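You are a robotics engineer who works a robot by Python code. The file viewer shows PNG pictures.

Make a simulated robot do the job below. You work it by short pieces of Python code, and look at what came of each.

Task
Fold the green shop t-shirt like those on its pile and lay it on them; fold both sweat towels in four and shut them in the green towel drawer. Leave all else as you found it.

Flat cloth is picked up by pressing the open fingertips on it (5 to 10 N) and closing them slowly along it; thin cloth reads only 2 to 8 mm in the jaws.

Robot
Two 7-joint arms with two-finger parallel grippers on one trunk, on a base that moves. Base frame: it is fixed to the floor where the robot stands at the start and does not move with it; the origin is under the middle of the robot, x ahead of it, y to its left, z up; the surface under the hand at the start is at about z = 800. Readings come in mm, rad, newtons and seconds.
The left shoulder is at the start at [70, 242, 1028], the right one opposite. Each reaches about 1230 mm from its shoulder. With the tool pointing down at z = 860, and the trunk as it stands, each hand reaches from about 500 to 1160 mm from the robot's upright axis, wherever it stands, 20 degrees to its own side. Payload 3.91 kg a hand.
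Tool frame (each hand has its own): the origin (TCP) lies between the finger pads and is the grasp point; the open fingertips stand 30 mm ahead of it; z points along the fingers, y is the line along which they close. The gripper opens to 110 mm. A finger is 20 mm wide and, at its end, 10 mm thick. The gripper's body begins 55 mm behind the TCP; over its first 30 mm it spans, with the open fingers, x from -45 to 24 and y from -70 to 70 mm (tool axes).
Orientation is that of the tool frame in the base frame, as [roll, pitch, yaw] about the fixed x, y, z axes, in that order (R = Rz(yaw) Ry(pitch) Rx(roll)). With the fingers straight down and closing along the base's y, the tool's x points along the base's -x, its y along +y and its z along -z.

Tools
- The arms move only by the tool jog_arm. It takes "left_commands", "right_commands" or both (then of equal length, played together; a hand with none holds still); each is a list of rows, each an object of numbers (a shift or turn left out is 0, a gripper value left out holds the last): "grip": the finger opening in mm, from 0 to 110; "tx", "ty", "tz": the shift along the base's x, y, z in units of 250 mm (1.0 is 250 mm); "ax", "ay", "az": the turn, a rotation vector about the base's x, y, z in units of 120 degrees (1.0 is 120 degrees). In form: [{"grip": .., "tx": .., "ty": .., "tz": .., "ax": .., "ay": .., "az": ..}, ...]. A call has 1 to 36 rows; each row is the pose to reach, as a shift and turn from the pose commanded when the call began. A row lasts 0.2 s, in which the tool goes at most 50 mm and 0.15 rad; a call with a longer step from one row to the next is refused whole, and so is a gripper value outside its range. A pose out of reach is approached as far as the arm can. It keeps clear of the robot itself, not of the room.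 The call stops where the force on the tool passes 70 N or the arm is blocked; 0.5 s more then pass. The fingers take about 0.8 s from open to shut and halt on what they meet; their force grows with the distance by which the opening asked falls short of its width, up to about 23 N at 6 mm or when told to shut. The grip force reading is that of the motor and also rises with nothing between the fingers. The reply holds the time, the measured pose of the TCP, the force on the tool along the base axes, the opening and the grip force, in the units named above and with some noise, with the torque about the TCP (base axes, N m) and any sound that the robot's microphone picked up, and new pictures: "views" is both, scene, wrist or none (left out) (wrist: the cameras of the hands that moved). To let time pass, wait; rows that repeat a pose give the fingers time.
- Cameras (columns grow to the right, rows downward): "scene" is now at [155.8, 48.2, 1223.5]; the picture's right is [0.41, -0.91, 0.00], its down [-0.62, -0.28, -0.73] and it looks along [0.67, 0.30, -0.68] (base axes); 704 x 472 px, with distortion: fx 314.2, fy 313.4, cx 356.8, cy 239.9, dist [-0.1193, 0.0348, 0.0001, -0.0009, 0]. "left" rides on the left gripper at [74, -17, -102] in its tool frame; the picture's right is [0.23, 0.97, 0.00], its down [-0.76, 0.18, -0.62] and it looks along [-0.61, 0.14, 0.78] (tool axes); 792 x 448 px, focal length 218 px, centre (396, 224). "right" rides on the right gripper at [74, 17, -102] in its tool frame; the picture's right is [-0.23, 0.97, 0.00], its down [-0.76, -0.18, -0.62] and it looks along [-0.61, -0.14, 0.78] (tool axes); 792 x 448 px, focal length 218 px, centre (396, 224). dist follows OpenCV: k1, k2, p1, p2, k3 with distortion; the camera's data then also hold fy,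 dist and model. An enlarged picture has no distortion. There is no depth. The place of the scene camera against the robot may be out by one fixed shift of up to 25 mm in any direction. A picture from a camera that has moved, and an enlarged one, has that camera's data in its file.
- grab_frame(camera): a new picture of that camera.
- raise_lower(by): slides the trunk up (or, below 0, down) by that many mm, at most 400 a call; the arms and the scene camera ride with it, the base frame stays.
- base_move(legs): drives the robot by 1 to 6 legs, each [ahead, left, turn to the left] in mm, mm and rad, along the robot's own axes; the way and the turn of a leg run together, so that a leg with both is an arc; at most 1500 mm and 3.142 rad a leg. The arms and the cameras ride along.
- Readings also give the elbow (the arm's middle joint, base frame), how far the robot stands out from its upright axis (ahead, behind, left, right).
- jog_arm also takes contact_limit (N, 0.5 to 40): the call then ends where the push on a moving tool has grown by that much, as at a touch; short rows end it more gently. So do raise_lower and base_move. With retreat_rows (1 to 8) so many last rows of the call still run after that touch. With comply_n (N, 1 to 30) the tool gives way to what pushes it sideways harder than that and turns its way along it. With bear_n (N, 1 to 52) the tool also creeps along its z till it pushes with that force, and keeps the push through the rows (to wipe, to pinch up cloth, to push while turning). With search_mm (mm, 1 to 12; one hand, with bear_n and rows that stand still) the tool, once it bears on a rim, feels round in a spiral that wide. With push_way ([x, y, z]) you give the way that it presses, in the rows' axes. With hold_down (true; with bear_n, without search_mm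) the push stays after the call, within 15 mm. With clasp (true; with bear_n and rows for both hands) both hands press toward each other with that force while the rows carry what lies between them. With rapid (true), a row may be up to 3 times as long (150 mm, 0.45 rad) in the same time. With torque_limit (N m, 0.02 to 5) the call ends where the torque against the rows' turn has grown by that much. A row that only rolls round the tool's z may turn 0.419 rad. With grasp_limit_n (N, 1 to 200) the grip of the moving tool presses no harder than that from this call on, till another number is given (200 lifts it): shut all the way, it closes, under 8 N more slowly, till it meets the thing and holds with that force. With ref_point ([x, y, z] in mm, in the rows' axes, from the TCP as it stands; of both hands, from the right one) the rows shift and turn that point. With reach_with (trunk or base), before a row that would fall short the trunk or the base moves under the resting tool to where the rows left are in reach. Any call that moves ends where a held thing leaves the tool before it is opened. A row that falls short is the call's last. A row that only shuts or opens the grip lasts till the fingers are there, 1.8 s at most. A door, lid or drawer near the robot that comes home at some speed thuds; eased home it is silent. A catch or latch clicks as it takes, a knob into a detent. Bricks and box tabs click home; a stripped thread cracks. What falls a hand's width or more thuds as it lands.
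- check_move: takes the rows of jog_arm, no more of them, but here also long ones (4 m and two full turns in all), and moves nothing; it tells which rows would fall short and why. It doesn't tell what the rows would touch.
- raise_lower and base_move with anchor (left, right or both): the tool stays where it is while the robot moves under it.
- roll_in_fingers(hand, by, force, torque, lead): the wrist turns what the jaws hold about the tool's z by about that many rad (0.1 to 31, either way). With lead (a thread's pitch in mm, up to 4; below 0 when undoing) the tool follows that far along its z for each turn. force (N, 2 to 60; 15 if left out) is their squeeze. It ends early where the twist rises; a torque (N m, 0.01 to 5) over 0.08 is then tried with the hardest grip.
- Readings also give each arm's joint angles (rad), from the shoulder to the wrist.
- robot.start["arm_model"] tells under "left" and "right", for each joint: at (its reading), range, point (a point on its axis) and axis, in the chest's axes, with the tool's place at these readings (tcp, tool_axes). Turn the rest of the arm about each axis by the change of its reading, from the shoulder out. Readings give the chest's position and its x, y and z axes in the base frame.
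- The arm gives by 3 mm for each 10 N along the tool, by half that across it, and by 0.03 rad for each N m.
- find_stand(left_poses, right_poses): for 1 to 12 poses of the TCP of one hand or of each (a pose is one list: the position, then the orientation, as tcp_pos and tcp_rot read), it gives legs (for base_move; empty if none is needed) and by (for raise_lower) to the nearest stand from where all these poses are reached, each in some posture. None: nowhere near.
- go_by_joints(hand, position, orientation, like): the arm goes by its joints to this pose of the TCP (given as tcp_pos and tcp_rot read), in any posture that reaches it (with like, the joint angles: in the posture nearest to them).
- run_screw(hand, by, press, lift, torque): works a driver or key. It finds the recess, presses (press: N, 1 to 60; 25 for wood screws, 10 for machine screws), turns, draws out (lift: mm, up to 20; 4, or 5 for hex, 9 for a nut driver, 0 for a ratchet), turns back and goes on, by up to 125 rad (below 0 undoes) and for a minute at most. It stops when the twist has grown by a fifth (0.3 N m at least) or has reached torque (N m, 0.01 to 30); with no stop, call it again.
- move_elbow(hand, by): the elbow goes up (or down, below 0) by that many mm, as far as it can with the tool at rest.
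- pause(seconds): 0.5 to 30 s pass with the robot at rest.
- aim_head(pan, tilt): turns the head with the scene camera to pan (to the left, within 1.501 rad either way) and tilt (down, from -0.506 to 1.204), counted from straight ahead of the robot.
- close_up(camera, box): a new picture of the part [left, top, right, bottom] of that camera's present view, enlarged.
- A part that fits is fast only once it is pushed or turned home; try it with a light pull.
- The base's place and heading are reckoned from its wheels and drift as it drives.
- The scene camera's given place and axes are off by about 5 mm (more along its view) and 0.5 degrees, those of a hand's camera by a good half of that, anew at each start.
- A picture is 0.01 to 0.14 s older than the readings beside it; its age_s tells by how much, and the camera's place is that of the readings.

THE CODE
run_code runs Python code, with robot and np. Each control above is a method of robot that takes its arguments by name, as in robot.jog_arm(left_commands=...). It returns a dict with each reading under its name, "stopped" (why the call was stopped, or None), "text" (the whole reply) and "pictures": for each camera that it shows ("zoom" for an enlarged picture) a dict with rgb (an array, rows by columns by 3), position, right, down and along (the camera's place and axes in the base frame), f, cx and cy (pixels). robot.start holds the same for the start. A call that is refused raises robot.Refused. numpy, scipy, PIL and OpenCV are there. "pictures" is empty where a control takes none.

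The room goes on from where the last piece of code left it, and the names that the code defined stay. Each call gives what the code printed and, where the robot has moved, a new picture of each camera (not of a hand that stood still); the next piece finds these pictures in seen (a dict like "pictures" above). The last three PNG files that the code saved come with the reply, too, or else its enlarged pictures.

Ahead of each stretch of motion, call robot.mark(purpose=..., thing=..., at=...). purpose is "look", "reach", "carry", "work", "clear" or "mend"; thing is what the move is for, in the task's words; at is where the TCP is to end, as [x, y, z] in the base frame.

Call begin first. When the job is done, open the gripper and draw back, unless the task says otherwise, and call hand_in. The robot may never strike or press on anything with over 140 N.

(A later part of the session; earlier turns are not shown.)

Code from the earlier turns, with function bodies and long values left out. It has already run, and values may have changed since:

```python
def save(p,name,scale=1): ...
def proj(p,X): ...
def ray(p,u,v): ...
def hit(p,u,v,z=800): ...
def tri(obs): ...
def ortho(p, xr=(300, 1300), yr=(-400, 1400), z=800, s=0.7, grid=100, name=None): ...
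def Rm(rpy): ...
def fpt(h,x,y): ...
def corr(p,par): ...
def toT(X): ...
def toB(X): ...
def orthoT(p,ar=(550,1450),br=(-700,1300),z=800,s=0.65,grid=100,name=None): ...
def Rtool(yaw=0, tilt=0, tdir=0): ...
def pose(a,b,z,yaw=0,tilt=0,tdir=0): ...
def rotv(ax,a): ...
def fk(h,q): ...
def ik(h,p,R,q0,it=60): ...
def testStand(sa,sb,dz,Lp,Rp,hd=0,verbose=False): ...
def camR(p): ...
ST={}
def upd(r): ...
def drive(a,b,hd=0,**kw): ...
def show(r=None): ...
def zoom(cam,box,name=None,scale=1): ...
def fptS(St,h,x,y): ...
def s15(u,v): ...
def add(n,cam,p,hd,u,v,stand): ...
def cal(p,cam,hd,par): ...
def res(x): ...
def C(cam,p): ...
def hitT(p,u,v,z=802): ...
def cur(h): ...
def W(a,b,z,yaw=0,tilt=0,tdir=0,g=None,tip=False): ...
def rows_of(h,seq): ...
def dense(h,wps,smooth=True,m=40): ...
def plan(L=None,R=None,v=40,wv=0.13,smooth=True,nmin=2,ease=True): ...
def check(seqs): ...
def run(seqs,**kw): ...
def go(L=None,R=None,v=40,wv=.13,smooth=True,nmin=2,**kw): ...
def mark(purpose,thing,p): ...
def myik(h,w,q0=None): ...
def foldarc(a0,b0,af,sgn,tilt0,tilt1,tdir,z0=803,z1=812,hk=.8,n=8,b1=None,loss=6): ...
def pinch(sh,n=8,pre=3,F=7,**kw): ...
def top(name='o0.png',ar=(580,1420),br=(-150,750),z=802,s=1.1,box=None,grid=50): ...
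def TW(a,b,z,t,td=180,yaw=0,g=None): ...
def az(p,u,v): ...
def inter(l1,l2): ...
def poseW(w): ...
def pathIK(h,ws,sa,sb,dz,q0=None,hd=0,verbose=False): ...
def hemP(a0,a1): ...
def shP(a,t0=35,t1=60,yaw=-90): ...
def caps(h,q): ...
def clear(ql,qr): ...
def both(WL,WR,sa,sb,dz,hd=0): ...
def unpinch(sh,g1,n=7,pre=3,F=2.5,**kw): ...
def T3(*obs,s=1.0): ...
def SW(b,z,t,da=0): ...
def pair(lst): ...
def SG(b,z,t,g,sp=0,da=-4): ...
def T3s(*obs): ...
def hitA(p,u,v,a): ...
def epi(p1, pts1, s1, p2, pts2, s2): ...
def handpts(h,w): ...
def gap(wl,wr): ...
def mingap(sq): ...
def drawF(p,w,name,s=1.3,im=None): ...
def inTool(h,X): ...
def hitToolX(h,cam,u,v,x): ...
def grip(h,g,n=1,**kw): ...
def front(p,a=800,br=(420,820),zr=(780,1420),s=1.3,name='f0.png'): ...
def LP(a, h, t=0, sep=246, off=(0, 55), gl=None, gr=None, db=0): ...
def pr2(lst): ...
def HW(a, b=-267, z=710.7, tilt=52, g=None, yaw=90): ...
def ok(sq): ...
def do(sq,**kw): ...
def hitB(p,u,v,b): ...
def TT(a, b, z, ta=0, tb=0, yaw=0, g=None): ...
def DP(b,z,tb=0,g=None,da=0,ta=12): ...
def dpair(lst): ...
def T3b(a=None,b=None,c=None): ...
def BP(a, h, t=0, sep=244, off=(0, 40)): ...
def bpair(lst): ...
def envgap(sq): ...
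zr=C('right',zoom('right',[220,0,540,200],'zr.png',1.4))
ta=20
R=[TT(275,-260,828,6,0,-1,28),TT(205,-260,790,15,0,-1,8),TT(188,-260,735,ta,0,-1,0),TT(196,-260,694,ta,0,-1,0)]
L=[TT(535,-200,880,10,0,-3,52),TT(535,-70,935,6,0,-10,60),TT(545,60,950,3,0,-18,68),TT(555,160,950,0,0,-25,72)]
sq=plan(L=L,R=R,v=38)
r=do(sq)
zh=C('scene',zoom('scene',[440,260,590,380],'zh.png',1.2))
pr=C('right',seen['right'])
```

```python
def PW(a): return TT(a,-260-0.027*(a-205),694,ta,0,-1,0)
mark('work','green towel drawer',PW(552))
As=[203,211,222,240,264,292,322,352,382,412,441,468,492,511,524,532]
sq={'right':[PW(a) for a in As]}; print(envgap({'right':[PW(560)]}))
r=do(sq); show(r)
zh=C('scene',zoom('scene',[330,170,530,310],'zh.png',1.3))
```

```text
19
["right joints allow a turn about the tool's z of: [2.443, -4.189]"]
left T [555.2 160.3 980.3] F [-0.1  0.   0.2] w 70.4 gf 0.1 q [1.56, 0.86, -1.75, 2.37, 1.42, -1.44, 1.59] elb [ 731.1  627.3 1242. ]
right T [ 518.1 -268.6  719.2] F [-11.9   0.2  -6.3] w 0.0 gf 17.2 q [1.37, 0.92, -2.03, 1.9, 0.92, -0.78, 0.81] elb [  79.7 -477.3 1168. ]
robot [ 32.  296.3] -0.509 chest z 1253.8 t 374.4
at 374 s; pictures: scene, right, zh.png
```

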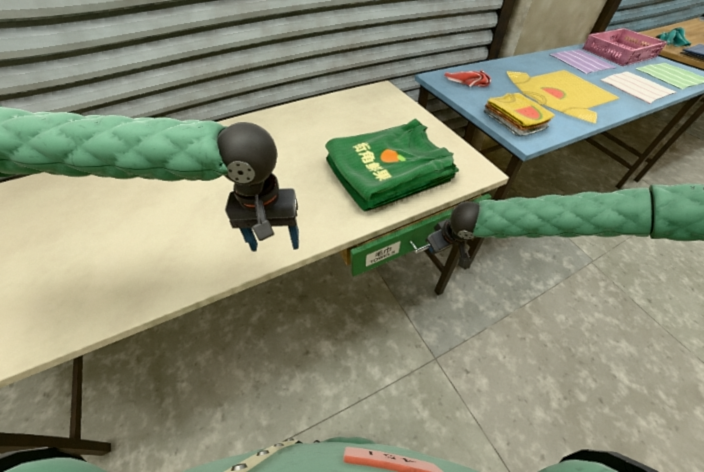

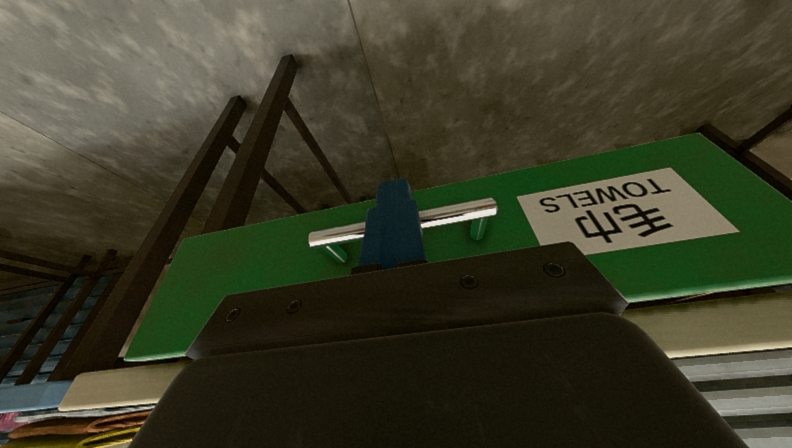

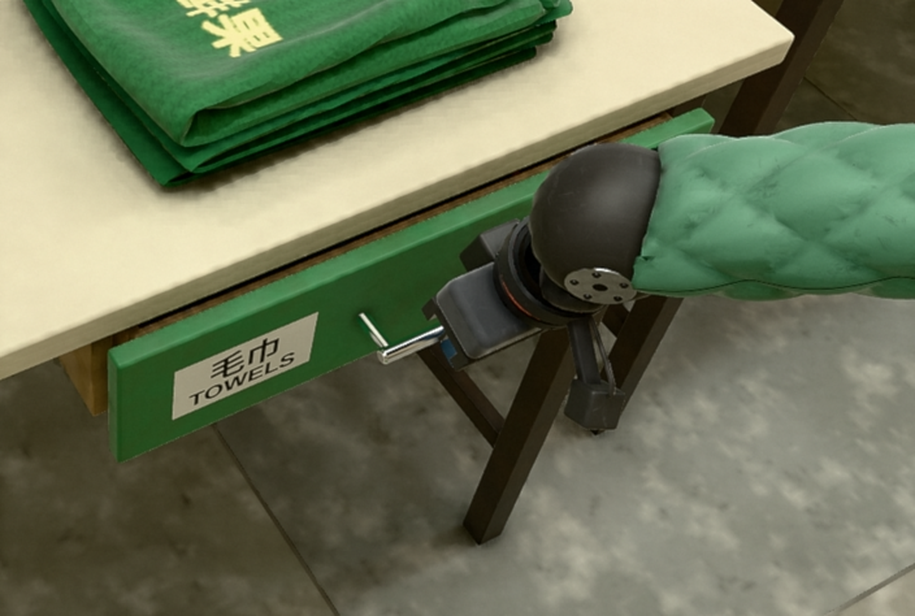

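```python
sq={'right':[PW(a) for a in (538,544,550,555,560,565,569)]}
r=do(sq,contact_limit=10); show(r); print(r['text'][-600:])
zh=C('scene',zoom('scene',[330,170,530,310],'zh.png',1.3))
```

```text
STOPPED: stopped in row 6 (right hand): the force on the tool changed by as much as was asked; the commanded pose now lies on the row's line, as far along as the tool got
["right joints allow a turn about the tool's z of: [2.443, -4.014]", 'heard: thud', "stopped in row 6 (right hand): the force on the tool changed by as much as was asked; the commanded pose now lies on the row's line, as far along as the tool got"]
STOPPED stopped in row 6 (right hand): the force on the tool changed by as much as was asked; the commanded pose now lies on the row's line, as far along as the tool got
left T [556.2 161.1 979.8] F [-0.2  0.3  0. ] w 70.4 gf 0.1 q [1.56, 0.86, -1.75, 2.37, 1.42, -1.44, 1.59] elb [ 731.1  627.3 1242. ]
right T [ 543.7 -268.8  719.6] F [-5.7  0.9 -1. ] w 0.0 gf 17.4 q [1.37, 0.88, -2.01, 1.86, 0.97, -0.78, 0.77] elb [  99.3 -472.  1165. ]
robot [ 32.1 296.3] -0.509 chest z 1254.0 t 376.4
009, 1.857, 0.97, -0.78, 0.771]
right_elbow: [239.0, -419.0, 1165.0]
right joints allow a turn about the tool's z of: [2.443, -4.014]
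trunk travel left (down, up): [-700.0, 240.0]
robot x, y, heading: [-60.1, 291.9, -0.198]
stands out: [750.0, 270.0, 710.0, 740.0]
chest position: [-47.2, 287.7, 1254.0]
chest axes: [[0.9813, -0.1925, -0.0089], [0.1925, 0.9813, 0.0004], [0.0086, -0.0021, 1.0]]
head pan, tilt: [-0.002, 0.902]
heard: thud
stopped in row 6 (right hand): the force on the tool changed by as much as was asked; the commanded pose now lies on the row's line, as far along as the tool got
at 376 s; pictures: scene, right, zh.png
```

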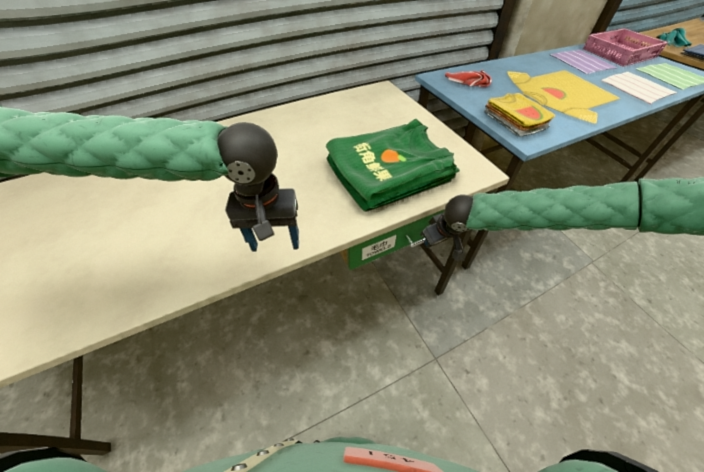

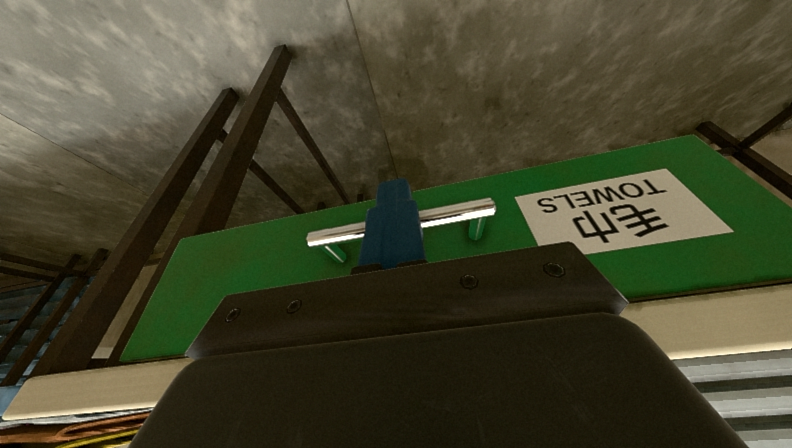

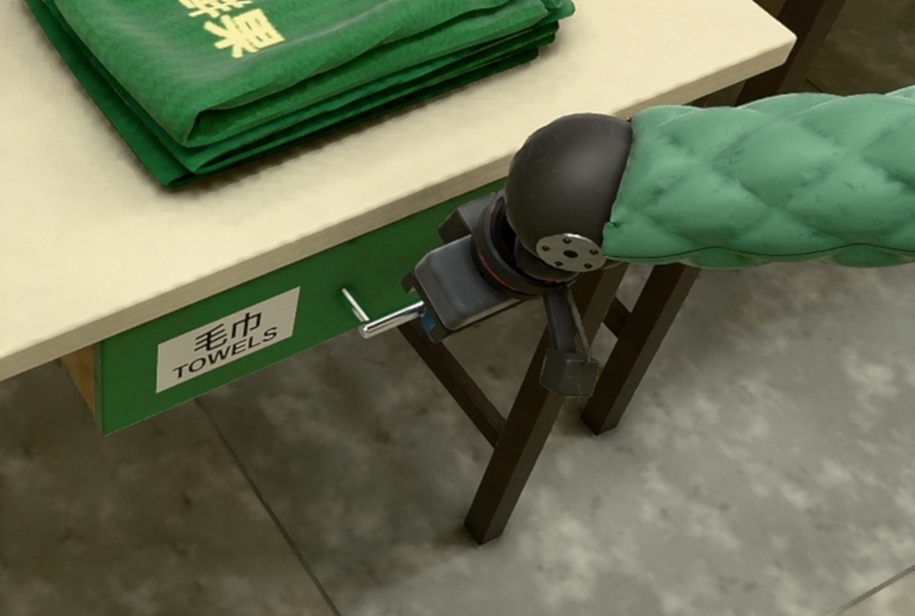

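```python
R=[TT(520,-269,700,19,0,-1,6),TT(450,-285,770,12,0,-8,45),TT(400,-330,880,4,0,-20,72)]
sq=plan(R=R,v=38); print(envgap({'right':sq['right'][:3]}))
mark('clear','green towel drawer',R[-1])
r=do(sq); show(r)
zh=C('scene',zoom('scene',[320,110,530,290],'zh.png',1.6))
print('bar',hitT(zh,0,0,712) if False else '')
```

```text
36
["right joints allow a turn about the tool's z of: [2.094, -3.84]"]
left T [555.2 160.3 980.3] F [-0.2 -0.   0.1] w 70.4 gf 0.0 q [1.56, 0.86, -1.75, 2.37, 1.42, -1.44, 1.59] elb [ 731.1  627.3 1242. ]
right T [ 397.6 -330.7  910.3] F [-0.3  0.1  0. ] w 73.0 gf 0.1 q [1.65, 1.22, -1.98, 2.14, 1.36, -1.2, 0.8] elb [ -71.  -491.9 1257. ]
robot [ 32.  296.3] -0.509 chest z 1254.0 t 378.9
bar
at 379 s; pictures: scene, right, zh.png
```

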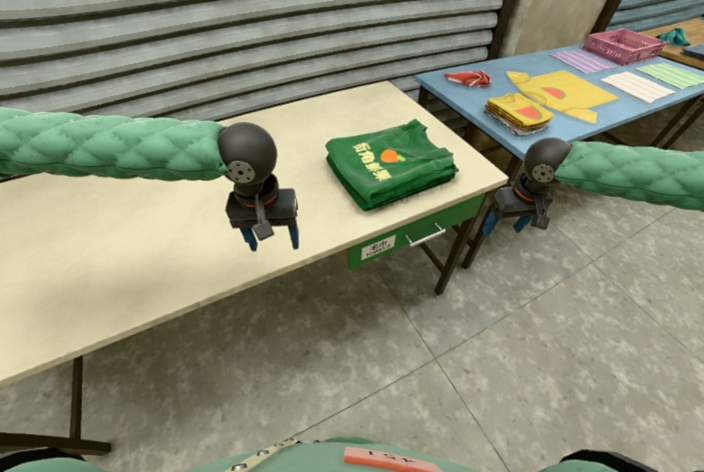

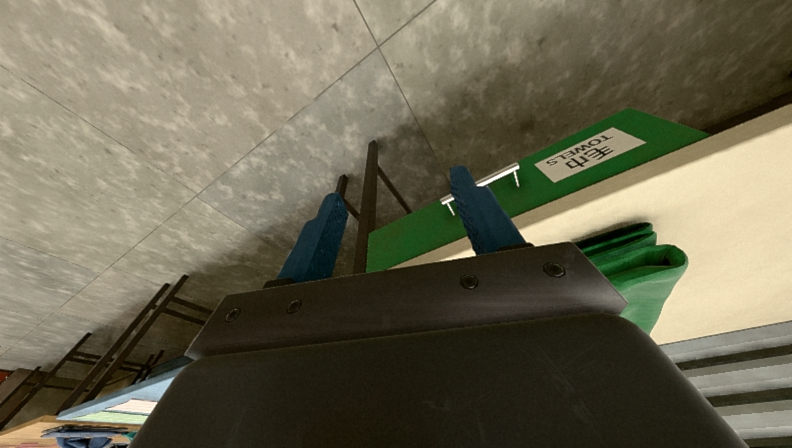

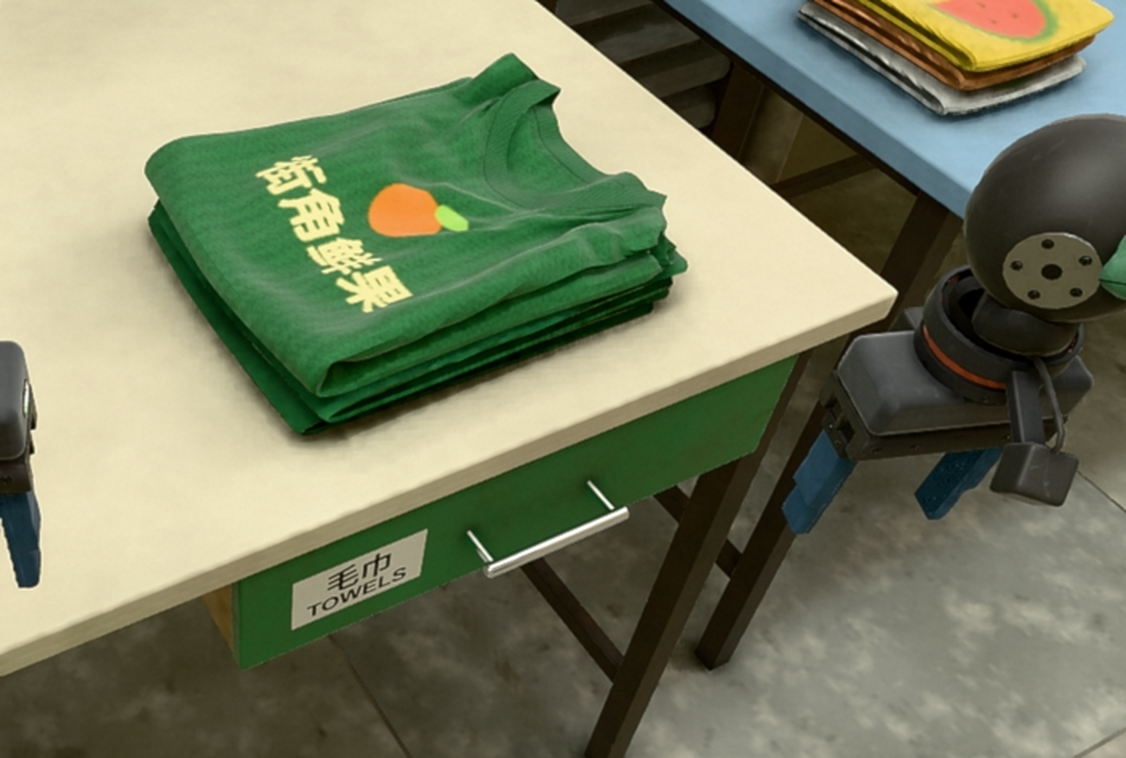

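```python
print(hitT(zh,490/1.6,572/1.6,712),hitT(zh,625/1.6,513/1.6,712))
print('table edge',hitT(zh,400/1.6,497/1.6,800),hitT(zh,700/1.6,372/1.6,800))
z=zoom('scene',[330,230,380,280],'z.png',1.0)
```

```text
[ 556.9 -205.5  712. ] [ 553.8 -328.1  712. ]
table edge [ 589.4 -139.   800. ] [ 585.4 -397.8  800. ]
at 379 s; pictures: z.png
```

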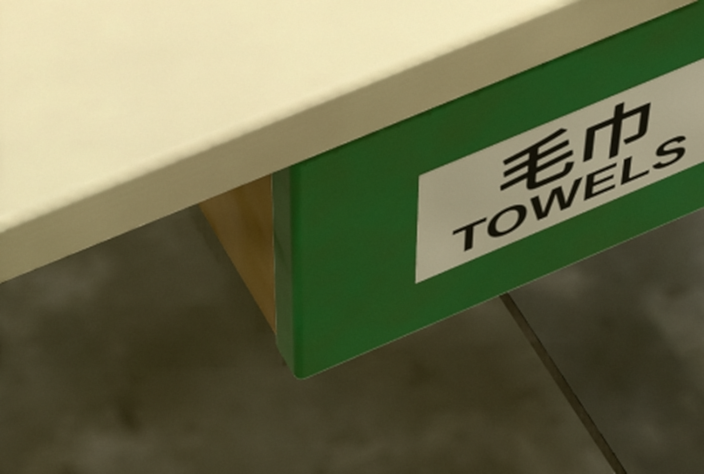

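Request:
hand_in()

```text
Handed in.
```

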